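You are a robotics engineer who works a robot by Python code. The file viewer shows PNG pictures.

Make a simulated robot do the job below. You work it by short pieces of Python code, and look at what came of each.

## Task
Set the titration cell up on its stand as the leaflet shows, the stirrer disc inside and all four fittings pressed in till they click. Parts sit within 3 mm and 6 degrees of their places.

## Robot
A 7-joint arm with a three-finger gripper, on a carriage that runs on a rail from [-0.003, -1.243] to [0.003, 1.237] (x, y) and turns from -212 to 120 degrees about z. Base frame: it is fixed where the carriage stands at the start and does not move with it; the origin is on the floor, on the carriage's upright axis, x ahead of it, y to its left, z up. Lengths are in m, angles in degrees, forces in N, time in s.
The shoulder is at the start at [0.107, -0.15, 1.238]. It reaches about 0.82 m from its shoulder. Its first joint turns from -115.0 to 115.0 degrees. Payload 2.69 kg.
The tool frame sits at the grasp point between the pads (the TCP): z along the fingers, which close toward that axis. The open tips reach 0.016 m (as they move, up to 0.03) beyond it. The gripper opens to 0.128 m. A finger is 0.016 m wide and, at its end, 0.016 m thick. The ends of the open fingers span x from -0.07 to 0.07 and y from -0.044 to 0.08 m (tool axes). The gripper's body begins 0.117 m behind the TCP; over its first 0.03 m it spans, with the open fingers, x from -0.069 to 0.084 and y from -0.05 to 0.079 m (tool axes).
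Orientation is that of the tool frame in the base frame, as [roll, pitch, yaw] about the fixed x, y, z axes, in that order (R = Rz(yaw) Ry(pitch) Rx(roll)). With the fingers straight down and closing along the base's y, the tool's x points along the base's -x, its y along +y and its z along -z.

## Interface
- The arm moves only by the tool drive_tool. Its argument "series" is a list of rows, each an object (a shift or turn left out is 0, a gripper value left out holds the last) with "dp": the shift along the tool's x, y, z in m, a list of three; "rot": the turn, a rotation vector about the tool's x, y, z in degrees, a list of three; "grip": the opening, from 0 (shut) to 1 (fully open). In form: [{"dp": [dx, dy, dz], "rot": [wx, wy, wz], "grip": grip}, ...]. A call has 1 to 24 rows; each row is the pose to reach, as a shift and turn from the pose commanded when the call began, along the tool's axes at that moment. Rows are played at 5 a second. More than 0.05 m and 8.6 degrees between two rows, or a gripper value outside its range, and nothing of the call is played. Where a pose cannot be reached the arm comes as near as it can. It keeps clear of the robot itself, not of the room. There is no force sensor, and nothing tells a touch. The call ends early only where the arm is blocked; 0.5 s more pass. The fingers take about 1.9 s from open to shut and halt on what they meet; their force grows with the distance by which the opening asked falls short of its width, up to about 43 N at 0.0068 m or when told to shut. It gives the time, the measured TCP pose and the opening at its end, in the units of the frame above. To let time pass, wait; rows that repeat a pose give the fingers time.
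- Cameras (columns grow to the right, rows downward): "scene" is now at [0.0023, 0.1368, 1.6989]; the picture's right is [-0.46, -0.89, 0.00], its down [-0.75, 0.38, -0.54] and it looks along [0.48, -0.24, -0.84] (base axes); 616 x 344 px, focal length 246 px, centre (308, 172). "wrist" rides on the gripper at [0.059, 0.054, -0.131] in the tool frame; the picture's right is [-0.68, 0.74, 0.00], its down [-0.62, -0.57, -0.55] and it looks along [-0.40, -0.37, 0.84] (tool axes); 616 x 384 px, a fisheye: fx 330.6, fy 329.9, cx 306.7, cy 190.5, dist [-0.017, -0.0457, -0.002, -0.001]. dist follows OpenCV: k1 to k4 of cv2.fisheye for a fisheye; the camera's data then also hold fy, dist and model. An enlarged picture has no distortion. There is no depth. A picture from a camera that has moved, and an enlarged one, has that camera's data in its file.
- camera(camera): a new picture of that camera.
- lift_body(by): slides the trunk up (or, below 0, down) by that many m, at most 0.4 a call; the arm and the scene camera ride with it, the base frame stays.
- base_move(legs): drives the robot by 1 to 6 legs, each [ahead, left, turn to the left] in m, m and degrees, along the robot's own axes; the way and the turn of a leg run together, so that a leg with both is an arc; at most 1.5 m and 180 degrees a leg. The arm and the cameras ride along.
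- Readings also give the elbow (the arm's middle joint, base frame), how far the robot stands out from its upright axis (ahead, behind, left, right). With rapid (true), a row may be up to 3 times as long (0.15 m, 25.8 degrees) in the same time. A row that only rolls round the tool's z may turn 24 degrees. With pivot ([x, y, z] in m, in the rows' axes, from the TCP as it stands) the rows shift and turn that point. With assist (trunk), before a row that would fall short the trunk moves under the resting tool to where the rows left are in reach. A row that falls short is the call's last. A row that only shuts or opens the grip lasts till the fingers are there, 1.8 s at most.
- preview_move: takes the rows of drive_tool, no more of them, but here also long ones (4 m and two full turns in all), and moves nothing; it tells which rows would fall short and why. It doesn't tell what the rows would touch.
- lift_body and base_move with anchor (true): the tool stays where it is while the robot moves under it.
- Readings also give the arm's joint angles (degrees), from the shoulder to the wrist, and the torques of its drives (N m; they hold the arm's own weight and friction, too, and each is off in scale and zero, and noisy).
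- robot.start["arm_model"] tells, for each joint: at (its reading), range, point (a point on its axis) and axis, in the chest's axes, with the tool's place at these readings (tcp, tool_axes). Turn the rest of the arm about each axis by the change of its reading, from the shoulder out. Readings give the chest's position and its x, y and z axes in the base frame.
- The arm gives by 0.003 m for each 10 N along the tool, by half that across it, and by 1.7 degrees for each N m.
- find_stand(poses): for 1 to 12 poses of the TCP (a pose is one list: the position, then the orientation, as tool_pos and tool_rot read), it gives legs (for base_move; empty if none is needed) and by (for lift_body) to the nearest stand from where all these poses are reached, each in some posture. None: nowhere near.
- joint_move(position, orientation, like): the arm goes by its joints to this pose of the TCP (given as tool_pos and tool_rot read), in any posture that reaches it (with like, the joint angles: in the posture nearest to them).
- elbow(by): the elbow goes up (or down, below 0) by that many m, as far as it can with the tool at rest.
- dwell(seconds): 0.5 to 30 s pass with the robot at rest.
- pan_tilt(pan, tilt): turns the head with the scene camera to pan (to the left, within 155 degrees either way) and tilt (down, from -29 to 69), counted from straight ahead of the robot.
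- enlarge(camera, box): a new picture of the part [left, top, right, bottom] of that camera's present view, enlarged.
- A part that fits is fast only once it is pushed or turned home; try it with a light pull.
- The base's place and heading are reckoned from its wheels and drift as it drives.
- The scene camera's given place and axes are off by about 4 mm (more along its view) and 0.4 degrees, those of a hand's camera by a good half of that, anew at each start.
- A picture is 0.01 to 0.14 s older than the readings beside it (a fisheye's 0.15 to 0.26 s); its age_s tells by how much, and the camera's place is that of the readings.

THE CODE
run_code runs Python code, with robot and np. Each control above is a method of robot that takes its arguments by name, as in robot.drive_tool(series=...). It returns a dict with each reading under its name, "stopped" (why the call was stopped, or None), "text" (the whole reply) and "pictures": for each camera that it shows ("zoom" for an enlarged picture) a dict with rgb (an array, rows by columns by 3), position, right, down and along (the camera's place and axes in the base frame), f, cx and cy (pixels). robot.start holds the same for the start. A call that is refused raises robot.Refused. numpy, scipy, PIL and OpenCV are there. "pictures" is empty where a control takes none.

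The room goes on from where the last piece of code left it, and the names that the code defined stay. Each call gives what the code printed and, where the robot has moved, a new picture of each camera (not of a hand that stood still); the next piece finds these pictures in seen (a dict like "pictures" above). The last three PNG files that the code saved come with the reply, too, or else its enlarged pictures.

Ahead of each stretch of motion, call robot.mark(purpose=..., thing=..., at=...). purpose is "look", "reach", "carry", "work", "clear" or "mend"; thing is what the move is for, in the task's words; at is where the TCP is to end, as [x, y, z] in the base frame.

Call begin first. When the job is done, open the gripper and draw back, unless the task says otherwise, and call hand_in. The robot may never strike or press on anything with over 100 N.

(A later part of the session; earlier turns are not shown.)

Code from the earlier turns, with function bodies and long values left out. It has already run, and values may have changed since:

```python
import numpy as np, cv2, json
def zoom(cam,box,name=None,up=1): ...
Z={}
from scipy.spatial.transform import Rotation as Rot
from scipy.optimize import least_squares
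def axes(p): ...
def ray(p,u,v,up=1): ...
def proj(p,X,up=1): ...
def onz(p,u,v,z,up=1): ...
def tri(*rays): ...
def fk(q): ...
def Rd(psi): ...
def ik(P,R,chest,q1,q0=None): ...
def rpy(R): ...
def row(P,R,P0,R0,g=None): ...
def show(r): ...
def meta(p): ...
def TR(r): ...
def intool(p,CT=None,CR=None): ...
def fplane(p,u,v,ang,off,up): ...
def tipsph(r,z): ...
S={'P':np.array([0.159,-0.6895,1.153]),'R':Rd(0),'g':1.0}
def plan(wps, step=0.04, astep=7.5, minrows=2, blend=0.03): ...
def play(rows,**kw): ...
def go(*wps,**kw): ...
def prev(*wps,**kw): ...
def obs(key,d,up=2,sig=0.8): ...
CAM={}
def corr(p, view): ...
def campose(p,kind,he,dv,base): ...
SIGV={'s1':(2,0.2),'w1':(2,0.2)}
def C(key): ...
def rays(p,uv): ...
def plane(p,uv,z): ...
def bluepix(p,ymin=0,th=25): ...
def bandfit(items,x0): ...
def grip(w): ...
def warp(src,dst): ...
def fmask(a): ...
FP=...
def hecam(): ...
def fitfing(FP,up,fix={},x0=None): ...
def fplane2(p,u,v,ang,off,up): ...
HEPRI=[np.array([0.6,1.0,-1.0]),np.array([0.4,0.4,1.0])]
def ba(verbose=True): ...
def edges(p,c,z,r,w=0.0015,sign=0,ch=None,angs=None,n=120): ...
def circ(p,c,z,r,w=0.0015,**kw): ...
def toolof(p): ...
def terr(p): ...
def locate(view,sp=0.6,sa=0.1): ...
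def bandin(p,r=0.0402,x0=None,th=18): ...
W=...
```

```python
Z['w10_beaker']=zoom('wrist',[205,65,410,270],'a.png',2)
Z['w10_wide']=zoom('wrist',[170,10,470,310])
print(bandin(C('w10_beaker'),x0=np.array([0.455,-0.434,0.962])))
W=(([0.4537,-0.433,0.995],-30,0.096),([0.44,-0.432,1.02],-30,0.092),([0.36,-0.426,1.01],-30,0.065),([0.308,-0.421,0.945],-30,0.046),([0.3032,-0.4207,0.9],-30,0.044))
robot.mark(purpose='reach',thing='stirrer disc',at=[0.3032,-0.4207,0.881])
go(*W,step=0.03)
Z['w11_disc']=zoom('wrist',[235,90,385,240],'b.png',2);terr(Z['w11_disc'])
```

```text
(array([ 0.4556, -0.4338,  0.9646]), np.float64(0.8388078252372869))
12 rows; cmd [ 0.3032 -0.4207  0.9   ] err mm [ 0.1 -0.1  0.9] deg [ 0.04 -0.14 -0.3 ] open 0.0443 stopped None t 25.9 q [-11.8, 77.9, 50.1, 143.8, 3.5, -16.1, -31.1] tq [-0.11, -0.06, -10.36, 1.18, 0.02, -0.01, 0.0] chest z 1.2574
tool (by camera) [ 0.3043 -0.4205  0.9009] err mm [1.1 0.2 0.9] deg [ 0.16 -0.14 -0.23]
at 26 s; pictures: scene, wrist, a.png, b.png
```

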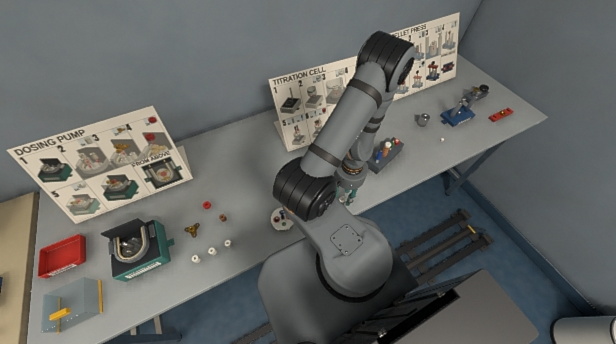

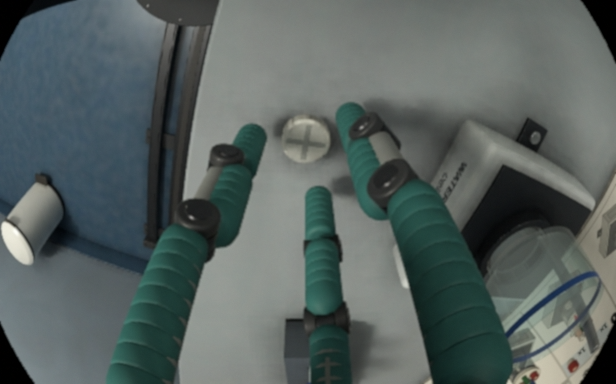

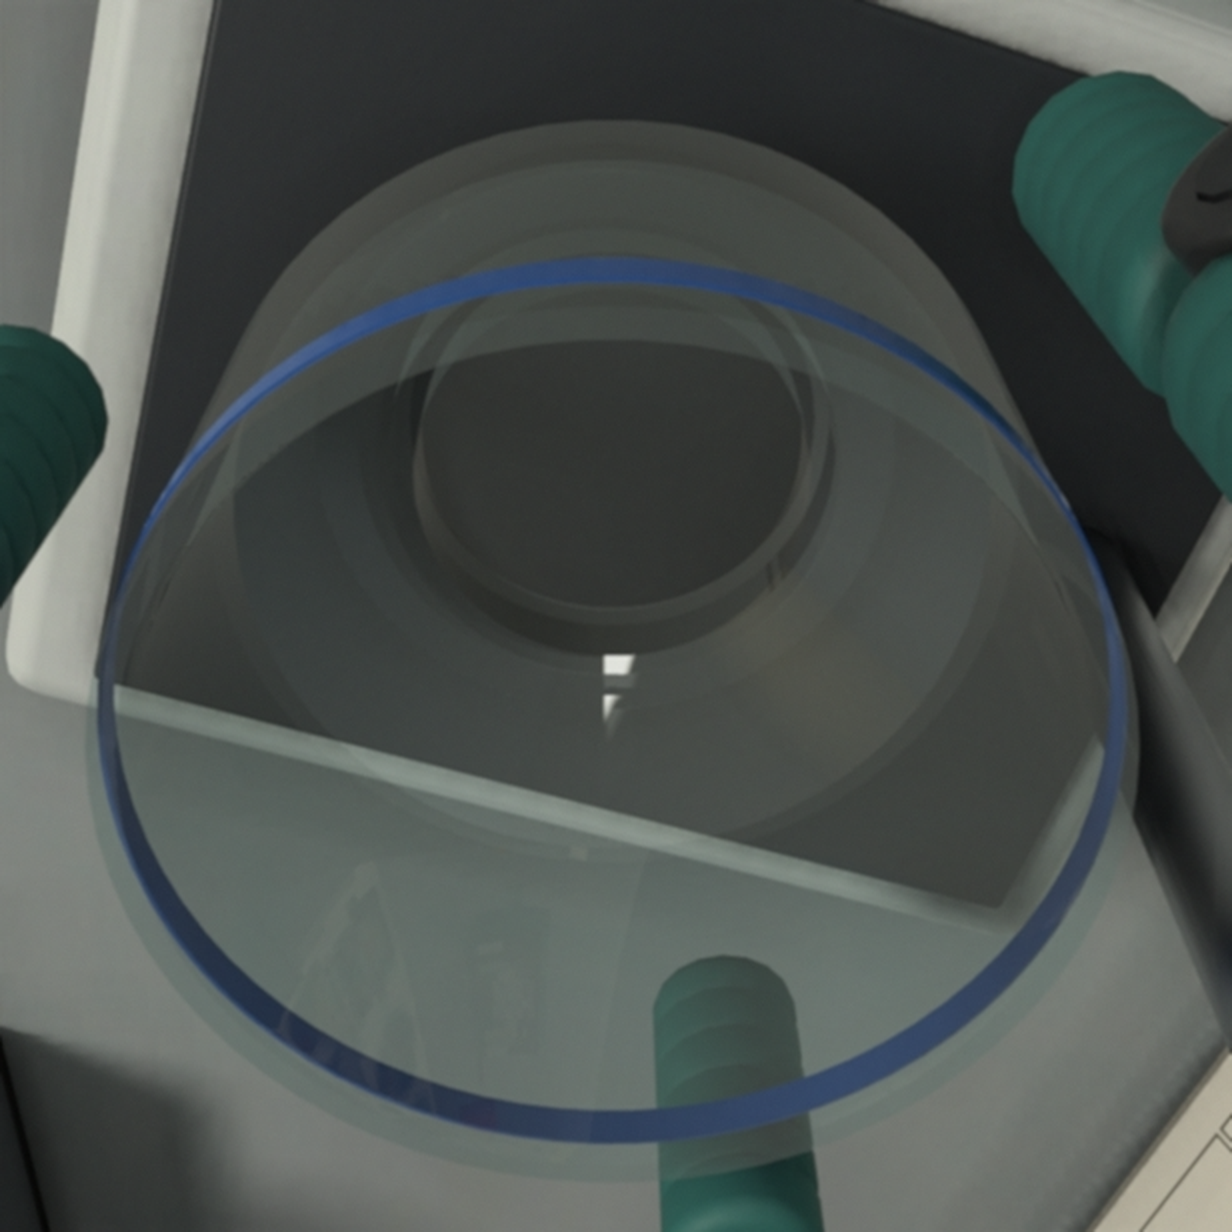

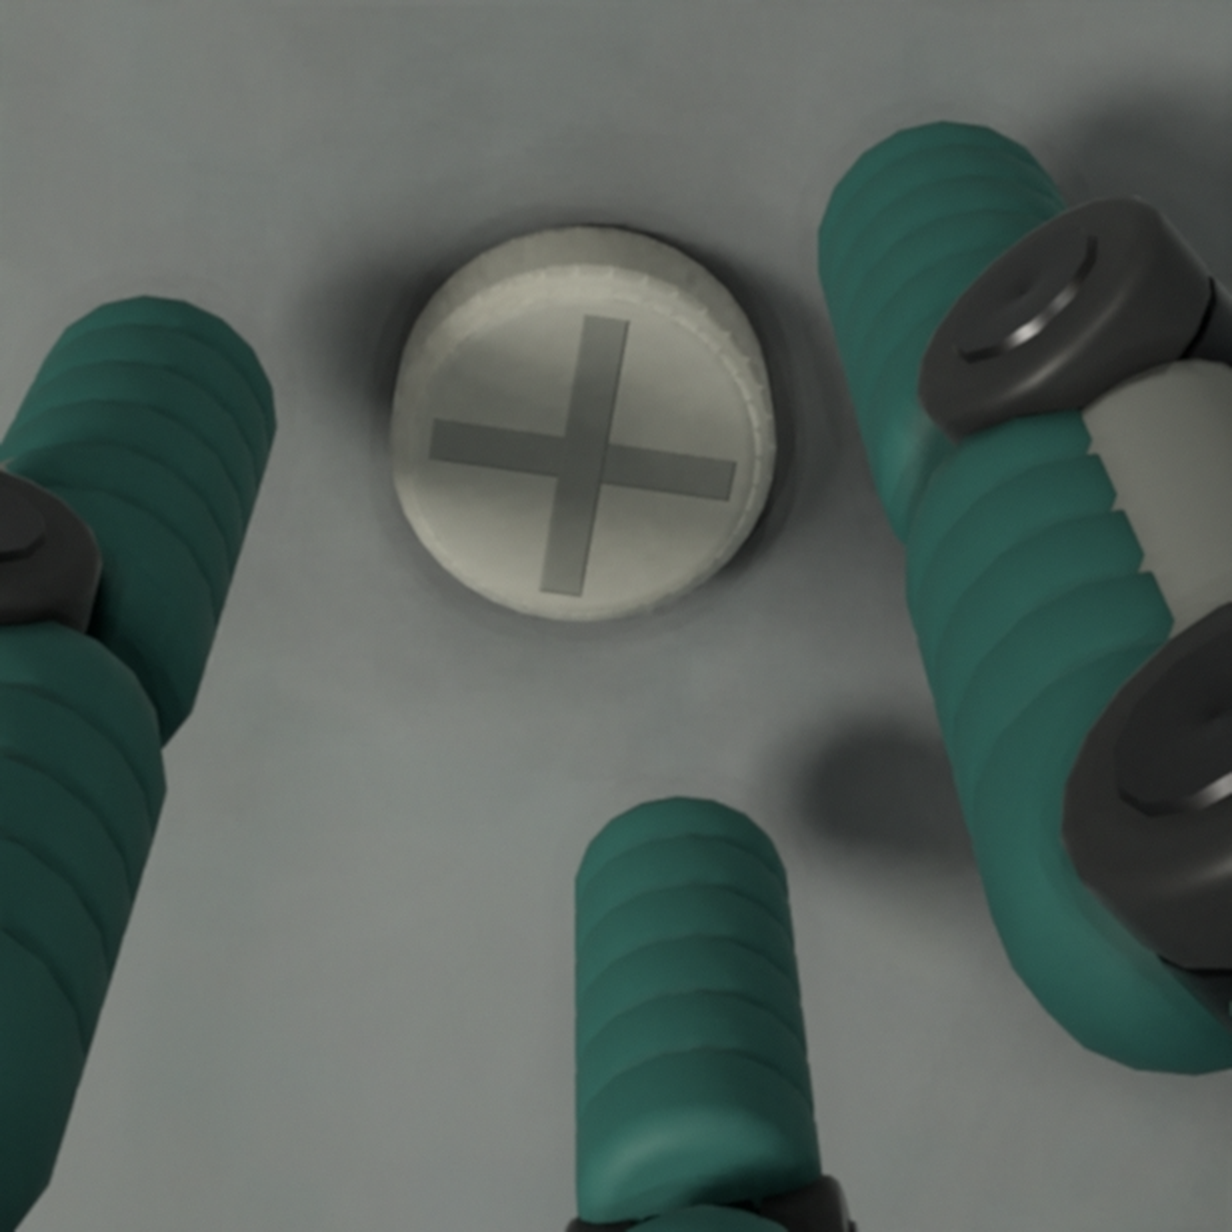

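```python
Z['w11_stand']=zoom('wrist',[440,100,616,370],'a.png',2)
Z['s11_disc']=zoom('scene',[322,170,372,212],'b.png',2)
FP2={'w11_disc':None}
def fitfing2(items,fix={},x0=None):
    CT,CR=hecam();names=['r0','k','zt','rho','e','dx','dy'];init=dict(r0=30,k=0.001,zt=29,rho=8,e=3,dx=0.1,dy=0.1);init.update(x0 or {});free=[n for n in names if n not in fix]
    def f(x):
        v=dict(zip(free,x));v.update(fix);out=[]
        for key,ang,pts,up in items:
            p=intool(Z[key],CT+np.array([v['dx'],v['dy'],0])*1e-3,CR);D=rays(p,np.array(pts)/up)
            t=np.linspace(90,220,1300);X=p['position']*1000+D[:,None,:]*t[None,:,None]
            a=np.radians(ang);rr=X[...,0]*np.cos(a)+X[...,1]*np.sin(a)-v['r0']-v['k']*X[...,2];nn=-X[...,0]*np.sin(a)+X[...,1]*np.cos(a)
            q1=np.hypot(rr,nn)-(v['rho']-v['e']);q2=X[...,2]-(v['zt']-v['e'])
            sd=np.hypot(np.maximum(q1,0),np.maximum(q2,0))+np.minimum(np.maximum(q1,q2),0)-v['e']
            out.append(sd.min(1))
        return np.concatenate(out)
    s=least_squares(f,[init[n] for n in free],diff_step=1e-3,x_scale=[0.02 if n=='k' else 1 for n in free]);print(fix,{n:round(float(x),3) for n,x in zip(free,s.x)},'rms',s.fun.std().round(3))
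it11=[('w11_disc',-30,[(10,432),(40,372),(65,330),(105,304),(147,295),(190,302),(228,322),(258,358),(276,420),(262,480),(232,590),(205,675)],2),
('w11_disc',90,[(1055,187),(1030,155),(992,128),(944,121),(897,131),(860,158),(832,190),(818,236),(826,305),(850,385),(885,490)],2),
('w11_disc',210,[(577,1150),(576,1000),(575,885),(590,845),(625,812),(680,796),(735,806),(768,835),(787,880),(800,1000),(815,1140)],2)]
it5=[(k,a,pts,1.5) for k,(a,pts) in FP.items()]
for it in (it5,it11):
    fitfing2(it,dict(dx=0,dy=0,k=0),dict(r0=46 if it is it5 else 30));fitfing2(it,dict(dx=0,dy=0,k=0,e=7.5),dict(r0=46 if it is it5 else 30));fitfing2(it,dict(k=0,rho=7.8),dict(r0=46 if it is it5 else 30))
print('disc',onz(C('w11_disc'),583,458,0.8602,2),[onz(C('w11_disc'),*q,0.858,2) for q in [(391,440),(776,445)]])
# beaker profile: far side points on the plane through axis and camera
p=C('w10_beaker');c=np.array([0.4556,-0.4338])
def prof(p,c,u,v,rs):
    o,d=ray(p,u,v,2);out=[]
    for r in rs:
        a=d[0]**2+d[1]**2;b=2*((o[:2]-c)@d[:2]);cc=((o[:2]-c)**2).sum()-r*r;q=b*b-4*a*cc
        out.append([round(o[2]+d[2]*(-b+s*np.sqrt(q))/(2*a),4) for s in (-1,1)] if q>0 else None)
    return out
def fitc(pts):
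    def f(x): return (np.linalg.norm(plane(p,np.array(pts)/2,x[0])[:,:2]-c,axis=1)-x[1])*1000
    s=least_squares(f,[0.92,0.03],x_scale=1e-3);return s.x,s.fun.round(1)
print('well floor',fitc([(612,606),(424,450),(803,445),(480,565),(760,550)]))
print('well top',fitc([(612,656),(413,470),(813,470)]))
print('cone top in',fitc([(600,850),(235,520),(992,520),(860,765)]))
print('shoulder out',fitc([(612,120),(290,262),(930,255)]))
print('rim out',fitc([(612,1182),(85,750),(1139,730)]),'rim in',fitc([(612,340),(400,380),(830,382)]))
```

```text
{'dx': 0, 'dy': 0, 'k': 0} {'r0': 46.861, 'zt': 27.329, 'rho': 7.787, 'e': -0.485} rms 0.668
{'dx': 0, 'dy': 0, 'k': 0, 'e': 7.5} {'r0': 46.879, 'zt': 32.691, 'rho': 7.894} rms 0.704
{'k': 0, 'rho': 7.8} {'r0': 46.355, 'zt': 26.822, 'e': 2.075, 'dx': -0.017, 'dy': -1.222} rms 0.105
{'dx': 0, 'dy': 0, 'k': 0} {'r0': 30.544, 'zt': 29.137, 'rho': 7.753, 'e': -3.396} rms 0.691
{'dx': 0, 'dy': 0, 'k': 0, 'e': 7.5} {'r0': 30.56, 'zt': 35.118, 'rho': 7.783} rms 0.735
{'k': 0, 'rho': 7.8} {'r0': 30.672, 'zt': 30.68, 'e': 1.179, 'dx': 0.812, 'dy': -0.462} rms 0.193
disc [ 0.3045 -0.4207  0.8602] [array([ 0.2909, -0.4244,  0.858 ]), array([ 0.3181, -0.4166,  0.858 ])]
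well floor (array([0.8996, 0.0211]), array([-0.5, -0.5,  0.2,  0.3,  0.6]))
well top (array([0.9105, 0.021 ]), array([-0. , -0.2,  0.3]))
cone top in (array([0.9253, 0.037 ]), array([-0. , -0.3,  0.3,  0. ]))
shoulder out (array([0.9247, 0.0404]), array([ 0. , -0.1,  0.1]))
rim out (array([0.9714, 0.0401]), array([-0.,  0., -0.])) rim in (array([0.9713, 0.0376]), array([-0.,  0., -0.]))
at 26 s; pictures: a.png, b.png
```

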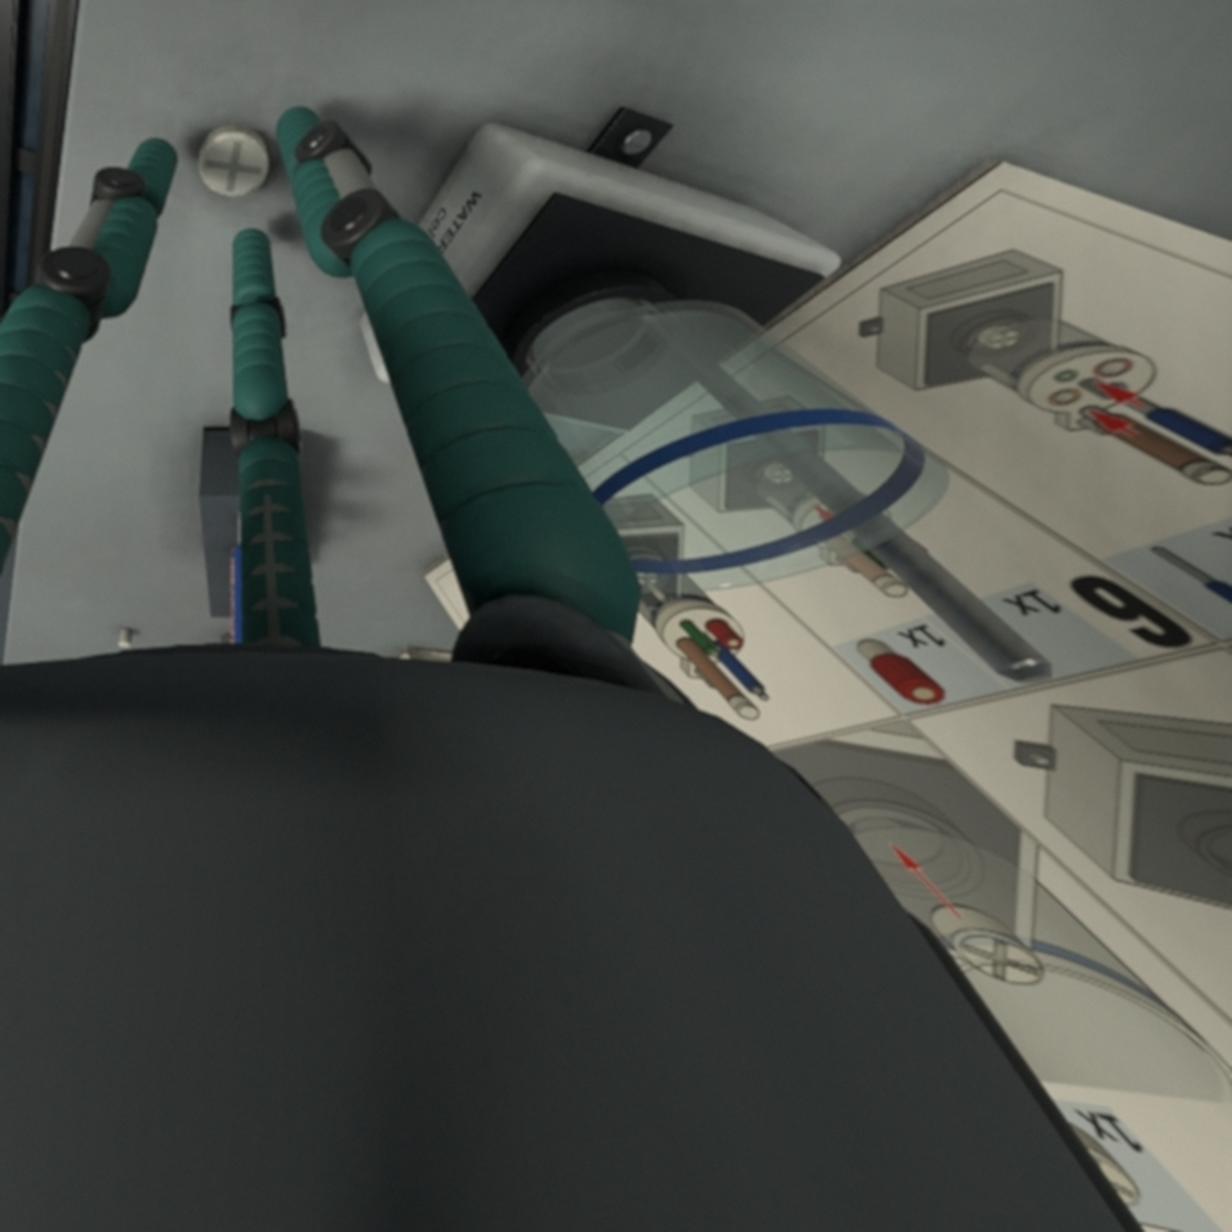

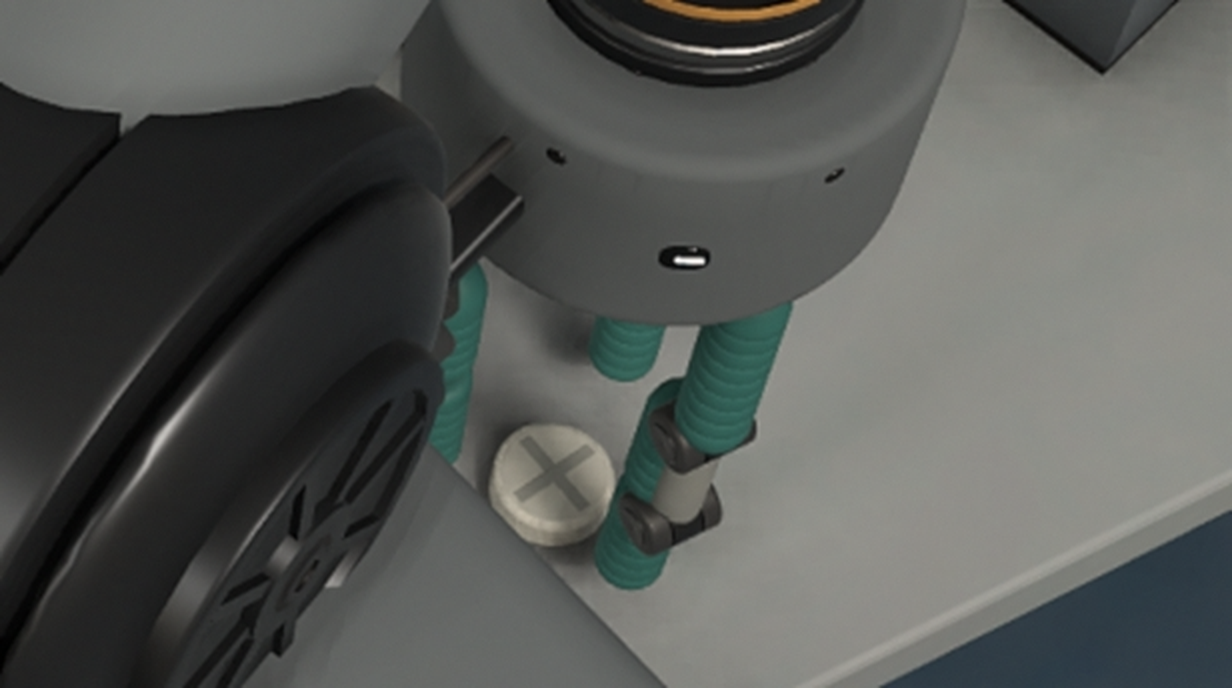

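```python
HEPRI[:]=[np.array([1.0,0.45,-1.2]),np.array([0.25,0.25,0.5])]
obs('w11_disc',dict(disc=(583,458)))
obs('w11_stand',dict(FL=(556,194),screw=(637,141),tab2=(622,107),tab1=(671,125),rod=(1031,673),rk1=(200,495),rb1=(204,428)),sig=1.0)
for v in ('w2','w3','w5','w8','w9','w11','w0'): SIGV[v]=(0.8,0.08)
ba()
P,R=toolof(Z['w11_disc']);CT,CR=hecam();Pt=CAM['w11'][0]-CAM['w11'][1]@CR.T@CT;print('true tool',Pt,'cmd',S['P'])
```

```text
rms 0.49 he [ 4.59  2.34 -7.46 -0.01 -0.18  0.16] [-0.29 -0.19 -1.53  0.01 -0.05  0.13] CT [ 0.0589  0.054  -0.1309] base [-0.48  0.61  0.01]
  s0 [-0.08 -0.04 -0.01  0.01 -0.    0.  ]
  s1 [-0.63 -0.21  0.48  0.06 -0.02 -0.04]
  w0 [ 0.18  0.12  1.25  0.03 -0.06 -0.02]
  w1 [ 0.84 10.37  1.49 -0.11  0.14  0.06]
  w11 [-0.18 -0.5  -0.23  0.01  0.02 -0.03]
  w2 [ 0.97  1.2  -0.2   0.05  0.02  0.09]
  w3 [-0.2  -0.4   0.3  -0.09 -0.04 -0.09]
  w5 [-0.52  0.28 -0.08  0.04 -0.    0.08]
  w8 [ 0.99  0.47 -0.38  0.03  0.01 -0.03]
  w9 [-0.75 -1.16 -0.49 -0.03  0.04 -0.03]
bad []
red [ 0.3392 -0.1635  0.8674]; green [ 0.3117 -0.18    0.8673]; orange [ 0.328  -0.2075  0.8673]; blue [ 0.3557 -0.1911  0.8674]; knob [ 0.3335 -0.1855  0.8848]; c1 [ 0.3656 -0.215   0.8673]; c2 [ 0.3446 -0.2275  0.8672]; FL [ 0.4048 -0.384   0.8945]; FR [ 0.4046 -0.4834  0.8945]; BL [ 0.5242 -0.3842  0.8945]; BR [ 0.5237 -0.4838  0.8946]; screw [ 0.4545 -0.3658  0.8568]; tab1 [ 0.466  -0.3562  0.8532]; tab2 [ 0.4432 -0.3561  0.852 ]; rod [ 0.5111 -0.4341  0.9957]; disc [ 0.3031 -0.4209  0.8613]; btop [ 0.3718 -0.6157  0.9648]; otop [ 0.3854 -0.6583  0.9655]; gtop [ 0.3967 -0.6975  0.9485]; rk2 [ 0.3919 -0.5864  0.8945]; rb2 [ 0.3918 -0.5865  0.8514]; rk4 [ 0.4451 -0.7539  0.8946]; rtop [ 0.4117 -0.7417  0.9129]; rk1 [ 0.3387 -0.6033  0.8945]; rk3 [ 0.3918 -0.7709  0.8945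]; rb1 [ 0.3389 -0.6032  0.8515]; t1 [ 0.3789 -0.238   0.8674]; t2 [ 0.3584 -0.2503  0.8672]; thole [ 0.3631 -0.2345  0.8672]; 
true tool [ 0.3038 -0.4211  0.9008] cmd [ 0.3032 -0.4207  0.9   ]
at 26 s; pictures: none, as the robot has not moved
```

```python
go(([0.3025,-0.4205,0.881],-30,0.038),step=0.008)
grip(0.017)
Z['w12_disc']=zoom('wrist',[245,95,375,225],'a.png',1.6);terr(Z['w12_disc'])
Z['s12_disc']=zoom('scene',[322,175,367,212],'b.png',2)
```

```text
5 rows; cmd [ 0.3025 -0.4205  0.881 ] err mm [-0.2 -1.7  1. ] deg [ 0.17 -0.1   0.2 ] open 0.0379 stopped None t 28.0 q [-13.2, 79.9, 54.2, 141.4, 3.9, -17.9, -31.6] tq [-0.09, 0.2, -10.35, 1.11, 0.01, 0.04, 0.0] chest z 1.2562
1 rows; cmd [ 0.3025 -0.4205  0.881 ] err mm [-0.1 -1.7  1. ] deg [ 0.12 -0.19  0.2 ] open 0.0271 stopped None t 28.9 q [-13.2, 79.9, 54.2, 141.4, 3.9, -18.0, -31.6] tq [-0.29, 0.0, -10.22, 1.21, 0.01, 0.0, -0.02] chest z 1.2562
tool (by camera) [ 0.3029 -0.4214  0.8825] err mm [ 0.4 -0.9  1.5] deg [ 0.21 -0.14  0.33]
at 29 s; pictures: scene, wrist, a.png, b.png
```

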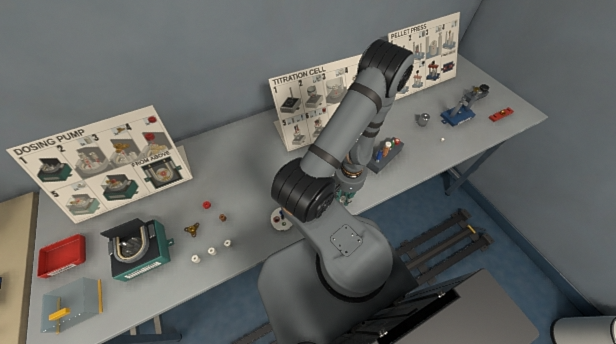

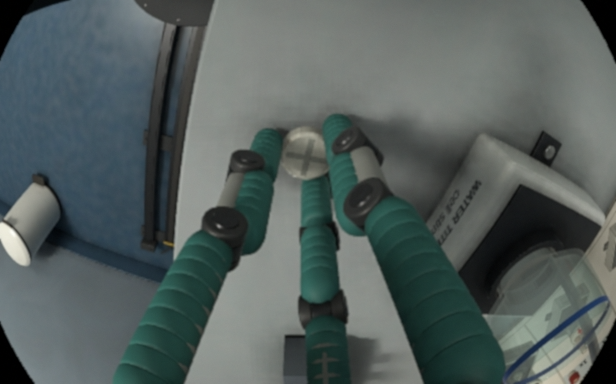

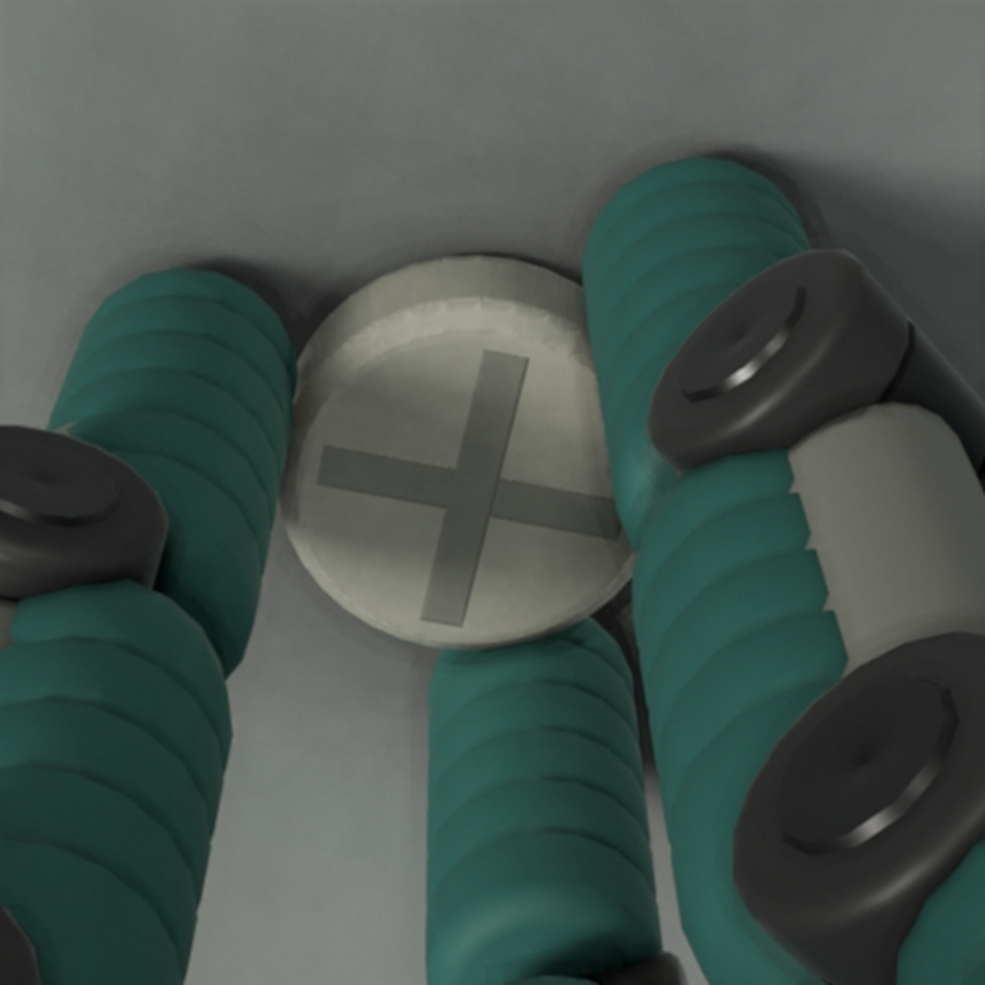

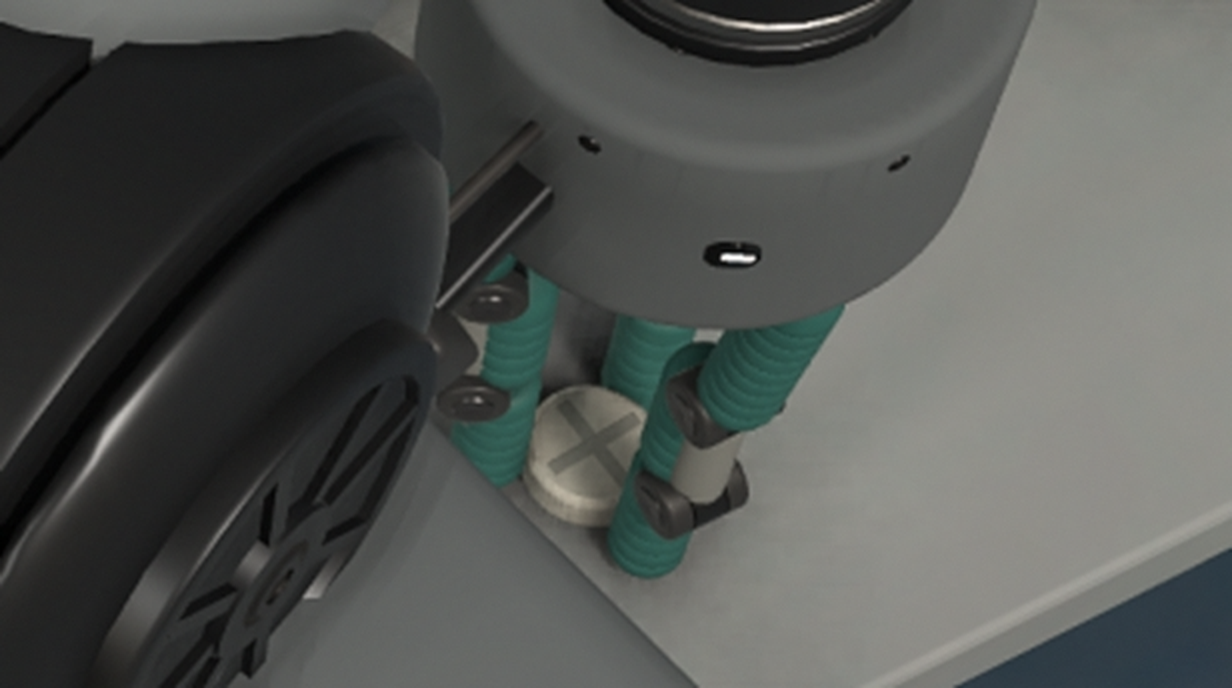

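```python
CT,CR=hecam()
def fpt(ang,r,z,off): a=np.radians(ang);return np.array([r*np.cos(a)-off*np.sin(a),r*np.sin(a)+off*np.cos(a),z])
p=intool(Z['w12_disc'],CT,CR)
def f(x): return np.r_[proj(p,fpt(90,x[0],x[1],-x[2]),1.6)[0]-(745,335),proj(p,fpt(-30,x[0],x[1],x[2]),1.6)[0]-(45,478)]
s=least_squares(f,[0.028,-0.017,0.0105],x_scale=1e-3);print('knuckle',s.x,s.fun)
for off in (0.009,0.0105): print([fplane2(Z['w12_disc'],*q,90,off,1.6) for q in [(650,420),(850,255),(865,755)]],fplane2(Z['w12_disc'],907,330,90,0.005,1.6))
o,d=ray(p,473,493,1.6);print('disc top on axis',tri((o,d),(np.zeros(3),np.array([0,0,1.]))))
robot.mark(purpose='carry',thing='stirrer disc',at=[0.454,-0.4335,0.955])
go(([0.303,-0.4205,0.91],-30),([0.335,-0.424,0.985],-30),([0.39,-0.429,1.022],-30),([0.44,-0.4325,1.02],-30),([0.453,-0.433,1.008],-30),step=0.03)
Z['w13_beaker']=zoom('wrist',[185,15,445,275],'a.png',2);terr(Z['w13_beaker'])
```

```text
knuckle [ 0.0283 -0.0089  0.0088] [-0.1893 -0.9141  0.1963  0.948 ]
[array([ 0.0216, -0.0104]), array([ 0.0356, -0.01  ]), array([ 0.0294, -0.0515])] [ 0.0357 -0.0133]
[array([ 0.0225, -0.014 ]), array([ 0.0361, -0.0136]), array([ 0.0301, -0.0539])] [ 0.0357 -0.0133]
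disc top on axis (array([ 0.    , -0.    ,  0.0215]), [0.01, 0.01])
11 rows; cmd [ 0.453 -0.433  1.008] err mm [ 1.8 -1.  -0.6] deg [ 0.12 -0.19  0.2 ] open 0.0271 stopped None t 31.6 q [-18.7, 62.5, 34.4, 115.7, -8.4, 34.6, -23.0] tq [-0.58, 0.03, -12.01, -2.91, 0.09, 0.04, -0.04] chest z 1.2544
tool (by camera) [ 0.4536 -0.4344  1.0082] err mm [ 0.6 -1.4  0.2] deg [ 0.2  -0.22  0.22]
at 32 s; pictures: scene, wrist, a.png
```

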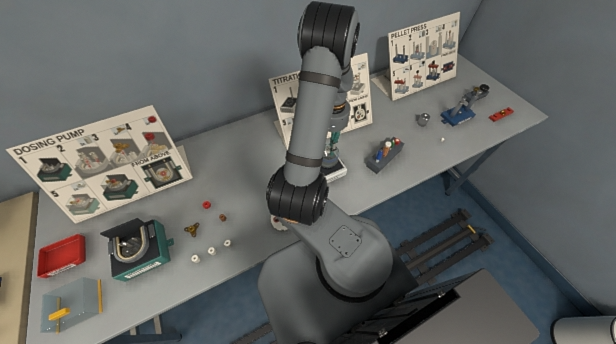

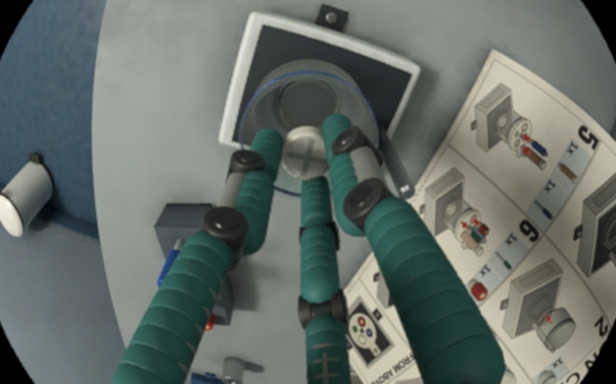

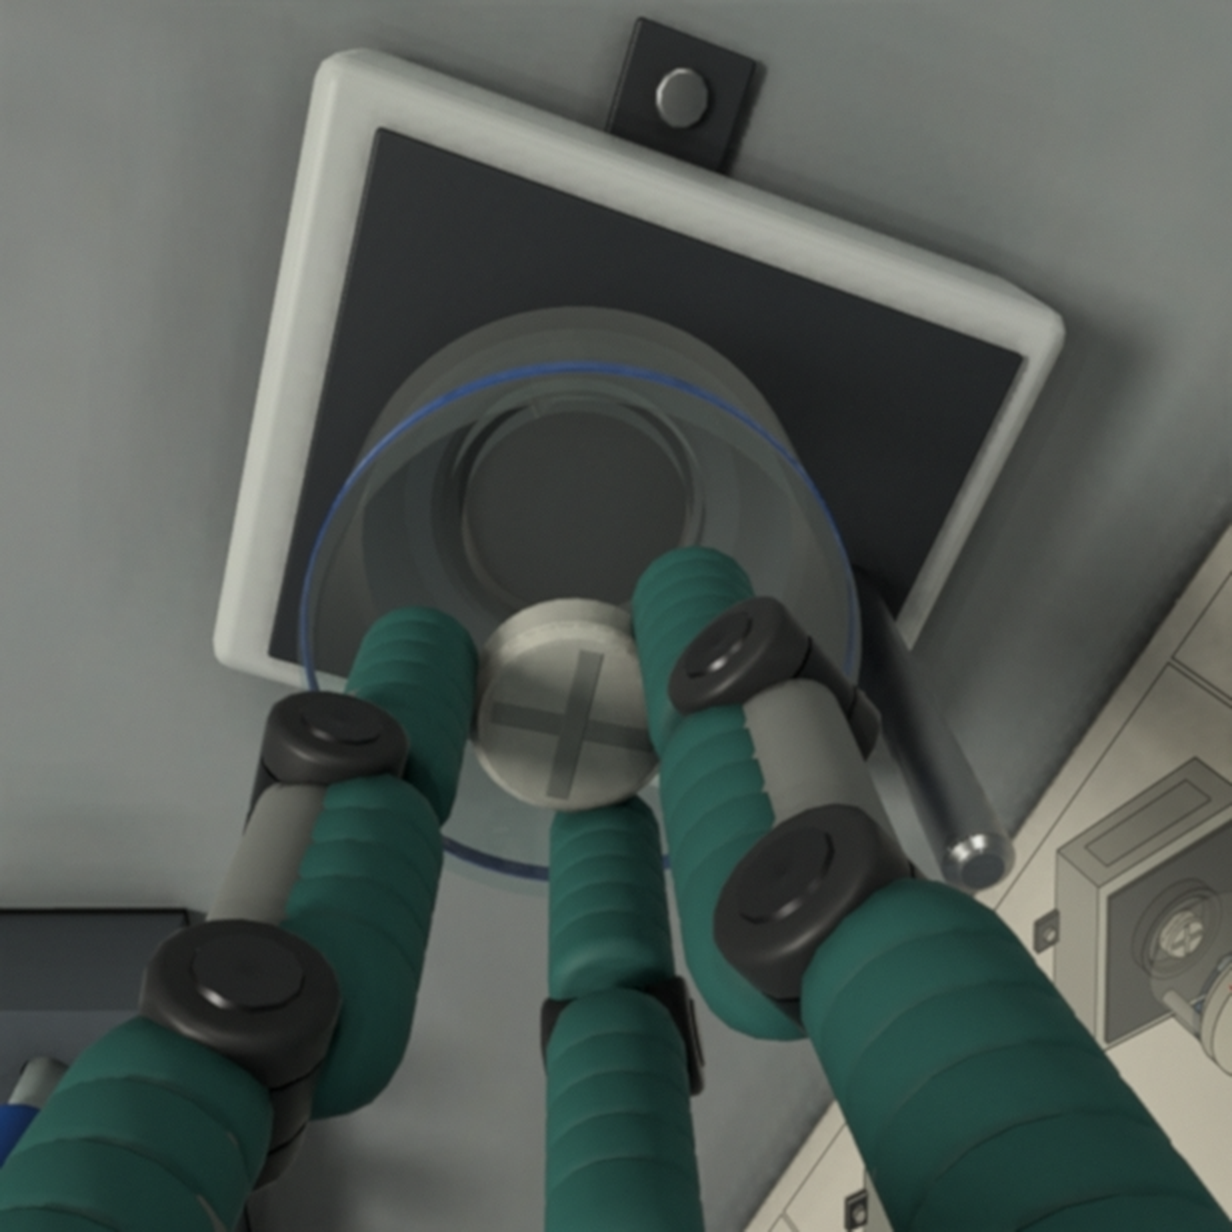

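```python
def truetool(view):
    CT,CR=hecam();Rt=CAM[view][1]@CR.T;P=CAM[view][0]-Rt@CT
    print(view,'true tool',P,'minus cmd mm',((P-S['P'])*1000).round(1),'deg',Rot.from_matrix(Rt@S['R'].T).as_rotvec(degrees=True).round(2));return P,Rt
obs('w13_beaker',dict(FL=(379,129),FR=(268,657),BL=(1025,357),screw=(683,98),rod=(981,870),tab2=(640,18),tab1=(756,62),rb2=(186,909)))
locate('w13',0.8,0.08);truetool('w13')
print(bandin(C('w13_beaker'),x0=np.array([0.454,-0.434,0.965])))
p=C('w13_beaker')
for z,r_ in ((0.972,0.040),(0.9255,0.040)):print(circ(p,[0.4545,-0.4338],z,r_,angs=np.arange(60,150,2) if z<0.95 else np.arange(250,290,1)))
for k in ('w9_beaker',):print(bandin(C(k),x0=np.array([0.454,-0.434,0.965])))
print([circ(C(k),[0.454,-0.434],0.904,0.0255,sign=1) for k in ('w5_ring','w2_stand')])
```

```text
w13 dv [ 0.37  0.47  0.37 -0.03  0.03  0.04] res [-0.1  0.2  0.8 -0.  -0.1 -0.4 -0.8 -0.   0.6 -0.1  0.5  0.1 -0.3 -0.1 -0.7  0.5]
w13 true tool [ 0.4537 -0.4342  1.0087] minus cmd mm [ 0.7 -1.2  0.7] deg [ 0.17 -0.19  0.26]
(array([ 0.4547, -0.4338,  0.9637]), np.float64(0.3969928534407511))
(array([ 0.4543, -0.4382,  0.0343]), 28, 40)
(array([ 0.4544, -0.4326,  0.0394]), 45, 45)
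(array([ 0.4549, -0.4341,  0.9637]), np.float64(0.8195409385738615))
[(array([ 0.4535, -0.4333,  0.0253]), 61, 120), (array([ 0.4534, -0.4336,  0.0251]), 53, 120)]
at 32 s; pictures: none, as the robot has not moved
```

```python
go(([0.4538,-0.4327,0.995],-30),([0.4538,-0.4327,0.967],-30),step=0.012)
Z['w14_beaker']=zoom('wrist',[170,10,470,310],'a.png',2);terr(Z['w14_beaker'])
Z['w14_c']=zoom('wrist',[210,85,405,280],'b.png',2)
Z['s14_c']=zoom('scene',[305,125,355,175],'c.png',2)
```

```text
6 rows; cmd [ 0.4538 -0.4327  0.967 ] err mm [ 0.1 -0.8 -0.9] deg [ 0.12 -0.19  0.2 ] open 0.0271 stopped None t 33.1 q [-19.6, 63.4, 41.3, 115.4, -6.4, 26.9, -21.1] tq [-0.59, 0.24, -12.75, -2.08, 0.1, -0.05, 0.04] chest z 1.2544
tool (by camera) [ 0.4554 -0.4337  0.9689] err mm [ 1.6 -1.   1.9] deg [ 0.18 -0.28  0.26]
at 33 s; pictures: scene, wrist, a.png, b.png, c.png
```

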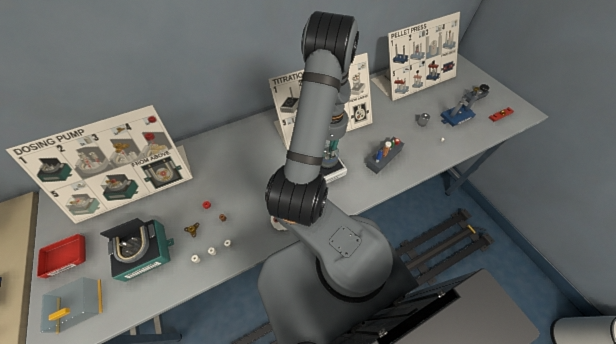

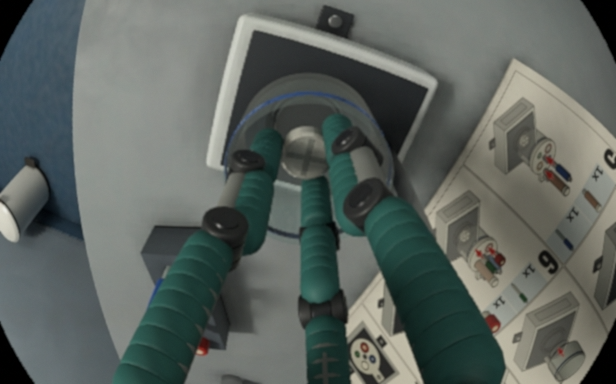

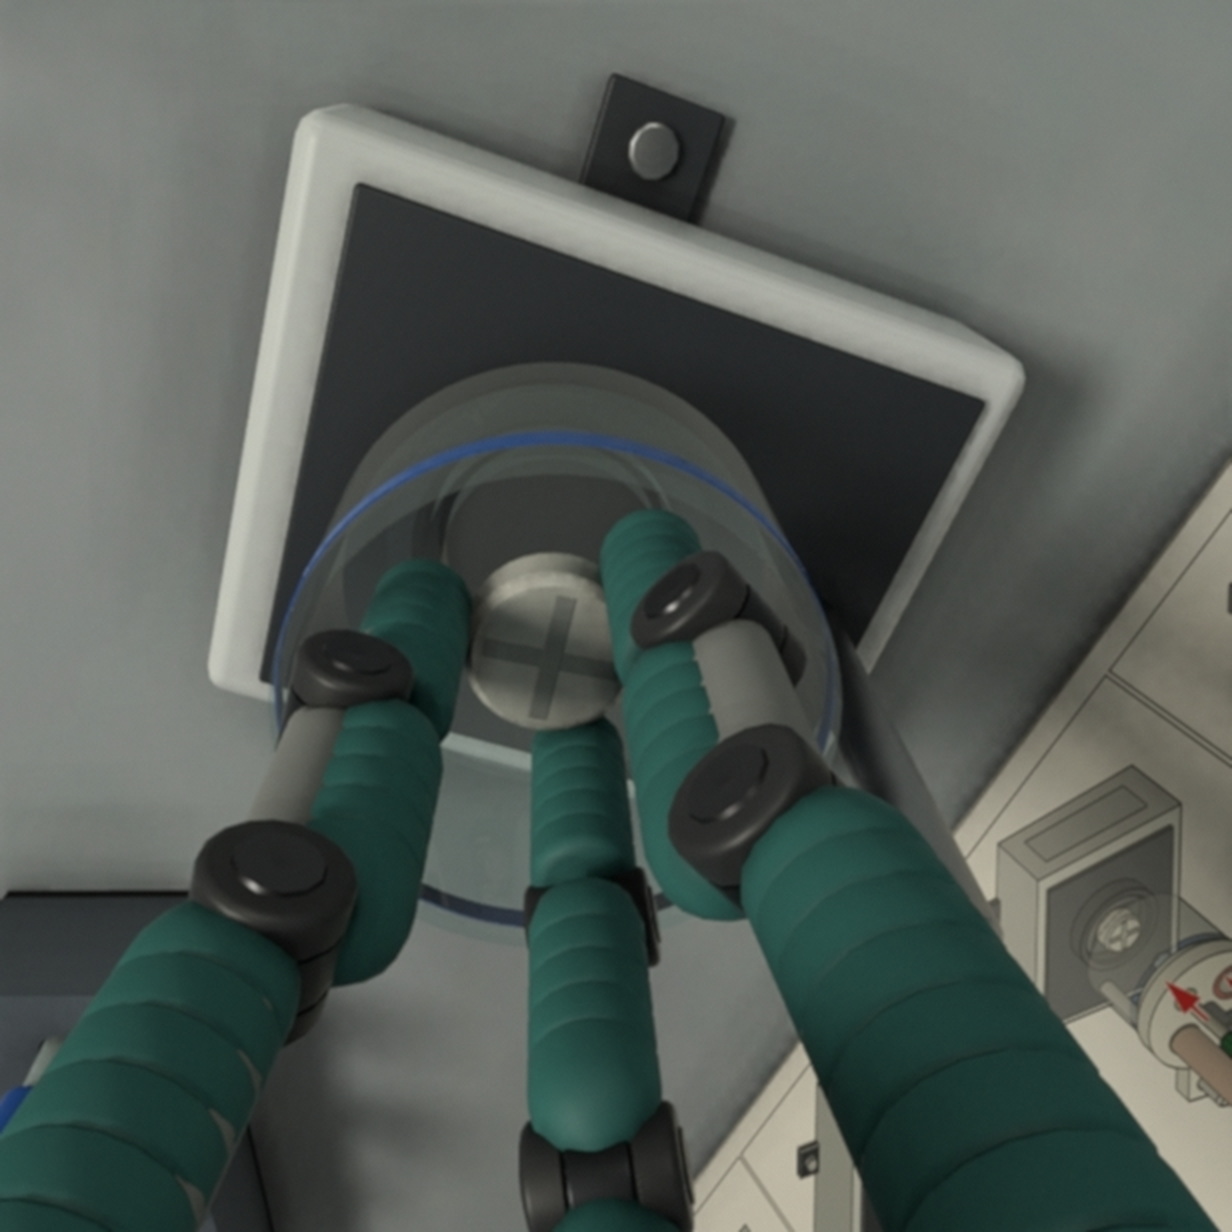

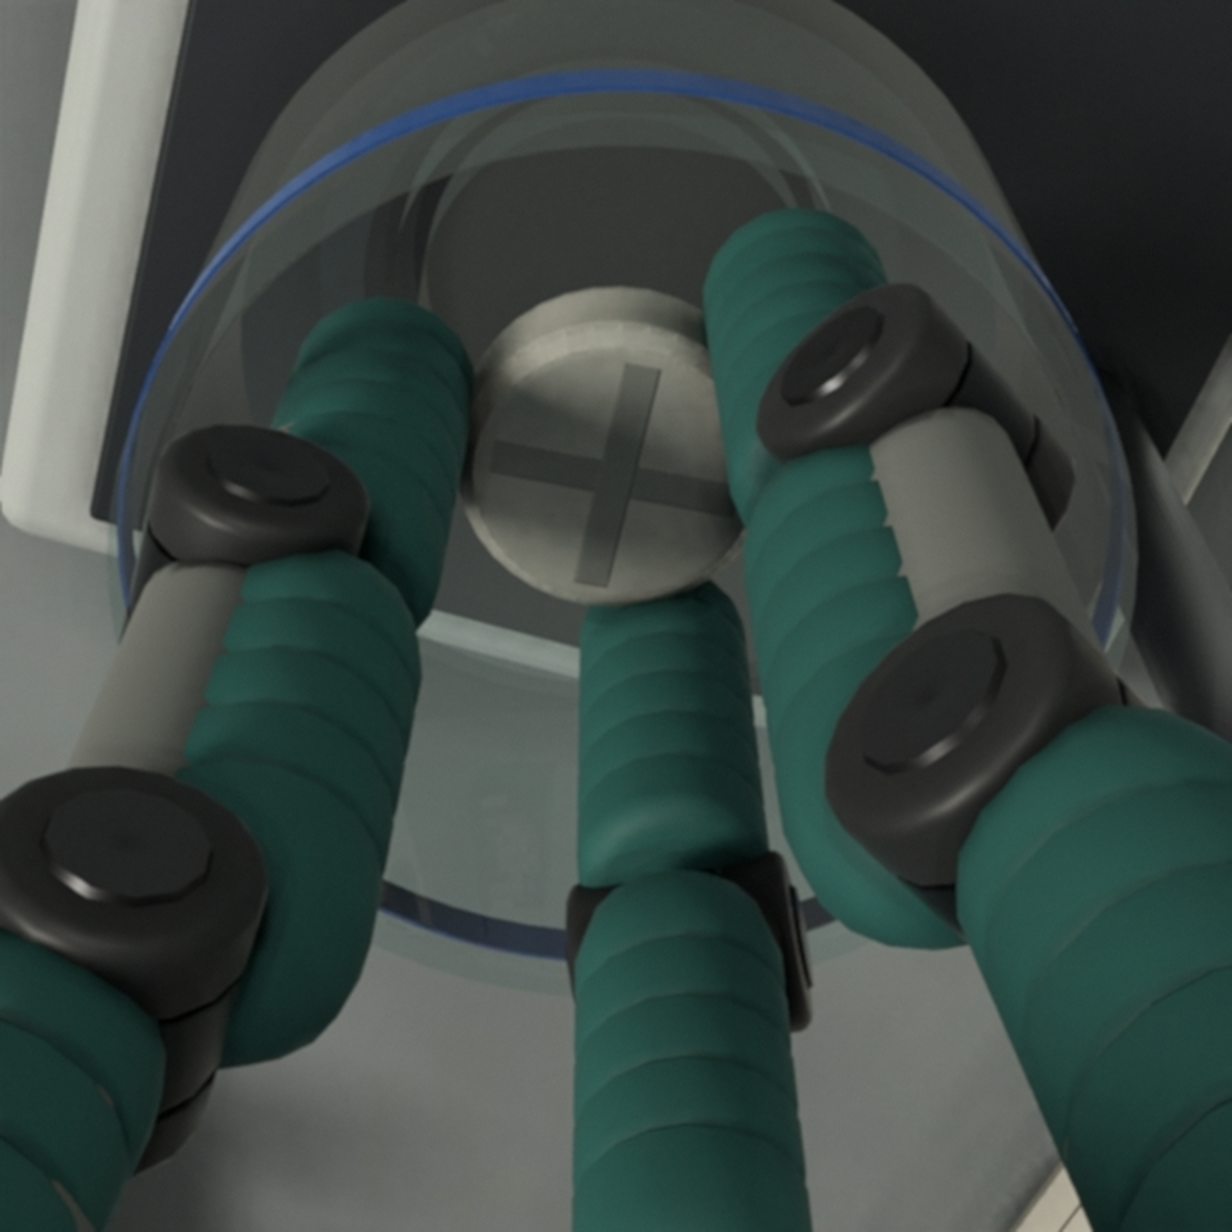

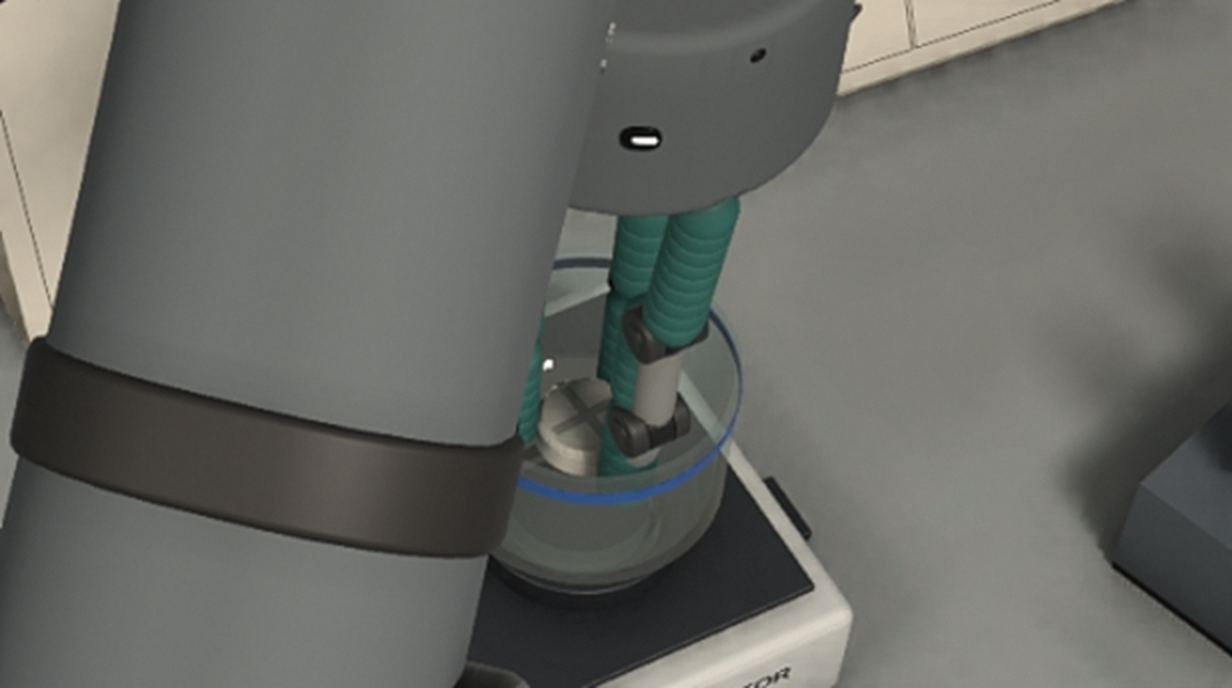

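```python
obs('w14_beaker',dict(FL=(358,184),FR=(259,680),BL=(986,403),screw=(654,151),tab2=(613,73),tab1=(726,114),rb1=(8,892)))
locate('w14',0.8,0.08);truetool('w14')
print(bandin(C('w14_beaker'),x0=np.array([0.454,-0.434,0.964])))
p=intool(Z['w14_c'],CT,CR)
def tang(ang,u,v,r,z):
    o,d=ray(p,u,v,2);a=np.radians(ang);e=np.array([np.cos(a),np.sin(a),0]);o2=np.array([o@e-r,o[2]-z]);d2=np.array([d@e,d[2]]);d2/=np.linalg.norm(d2)
    return abs(o2[0]*d2[1]-o2[1]*d2[0])*1000
print('dist. tangent',[tang(90,965,343,0.0283,-0.0089),tang(90,1060,447,0.0283,-0.0089),tang(-30,153,500,0.0283,-0.0089),tang(-30,137,585,0.0283,-0.0089),tang(-30,366,520,0.0283,-0.0089),tang(90,775,452,0.0283,-0.0089)])
print('rim in',[np.linalg.norm(plane(C('w14_c'),np.array([q])/2,0.9705)[0,:2]-[0.4547,-0.4339]) for q in [(620,146),(400,190),(850,200)]])
```

```text
w14 dv [-0.89  0.4   0.15 -0.02  0.06 -0.01] res [-0.3 -0.2  0.9  0.3  0.4 -1.  -0.3 -0.5  0.8  0.3 -0.9  0.9 -1.3 -0.1]
w14 true tool [ 0.4541 -0.4336  0.9691] minus cmd mm [ 0.3 -0.9  2.1] deg [ 0.16 -0.22  0.25]
(array([ 0.4547, -0.4338,  0.9643]), np.float64(0.4716377872754076))
dist. tangent [np.float64(6.7105445010239055), np.float64(6.839364534764941), np.float64(7.312729401685609), np.float64(7.21681546604294), np.float64(7.463331252797705), np.float64(7.645030057691425)]
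rim in [np.float64(0.037772524987609225), np.float64(0.03796505616669321), np.float64(0.03737367123370414)]
at 33 s; pictures: none, as the robot has not moved
```

```python
go(([0.4543,-0.4329,0.960],-30),([0.4543,-0.4329,0.949],-30),step=0.005)
Z['w15_beaker']=zoom('wrist',[170,10,470,310],'a.png',2);terr(Z['w15_beaker'])
print(bandin(C('w15_beaker'),x0=np.array([0.454,-0.434,0.964])))
```

```text
6 rows; cmd [ 0.4543 -0.4329  0.949 ] err mm [-0.3 -0.4  1. ] deg [ 0.17 -0.1   0.2 ] open 0.0271 stopped None t 34.7 q [-19.9, 63.7, 44.5, 114.9, -5.5, 23.7, -20.3] tq [-0.26, 0.02, -12.19, -2.32, 0.06, -0.08, 0.01] chest z 1.2544
tool (by camera) [ 0.4539 -0.4333  0.9502] err mm [-0.4 -0.4  1.2] deg [ 0.09 -0.12  0.29]
(array([ 0.4535, -0.4338,  0.9652]), np.float64(0.4979239429604186))
at 35 s; pictures: scene, wrist, a.png
```

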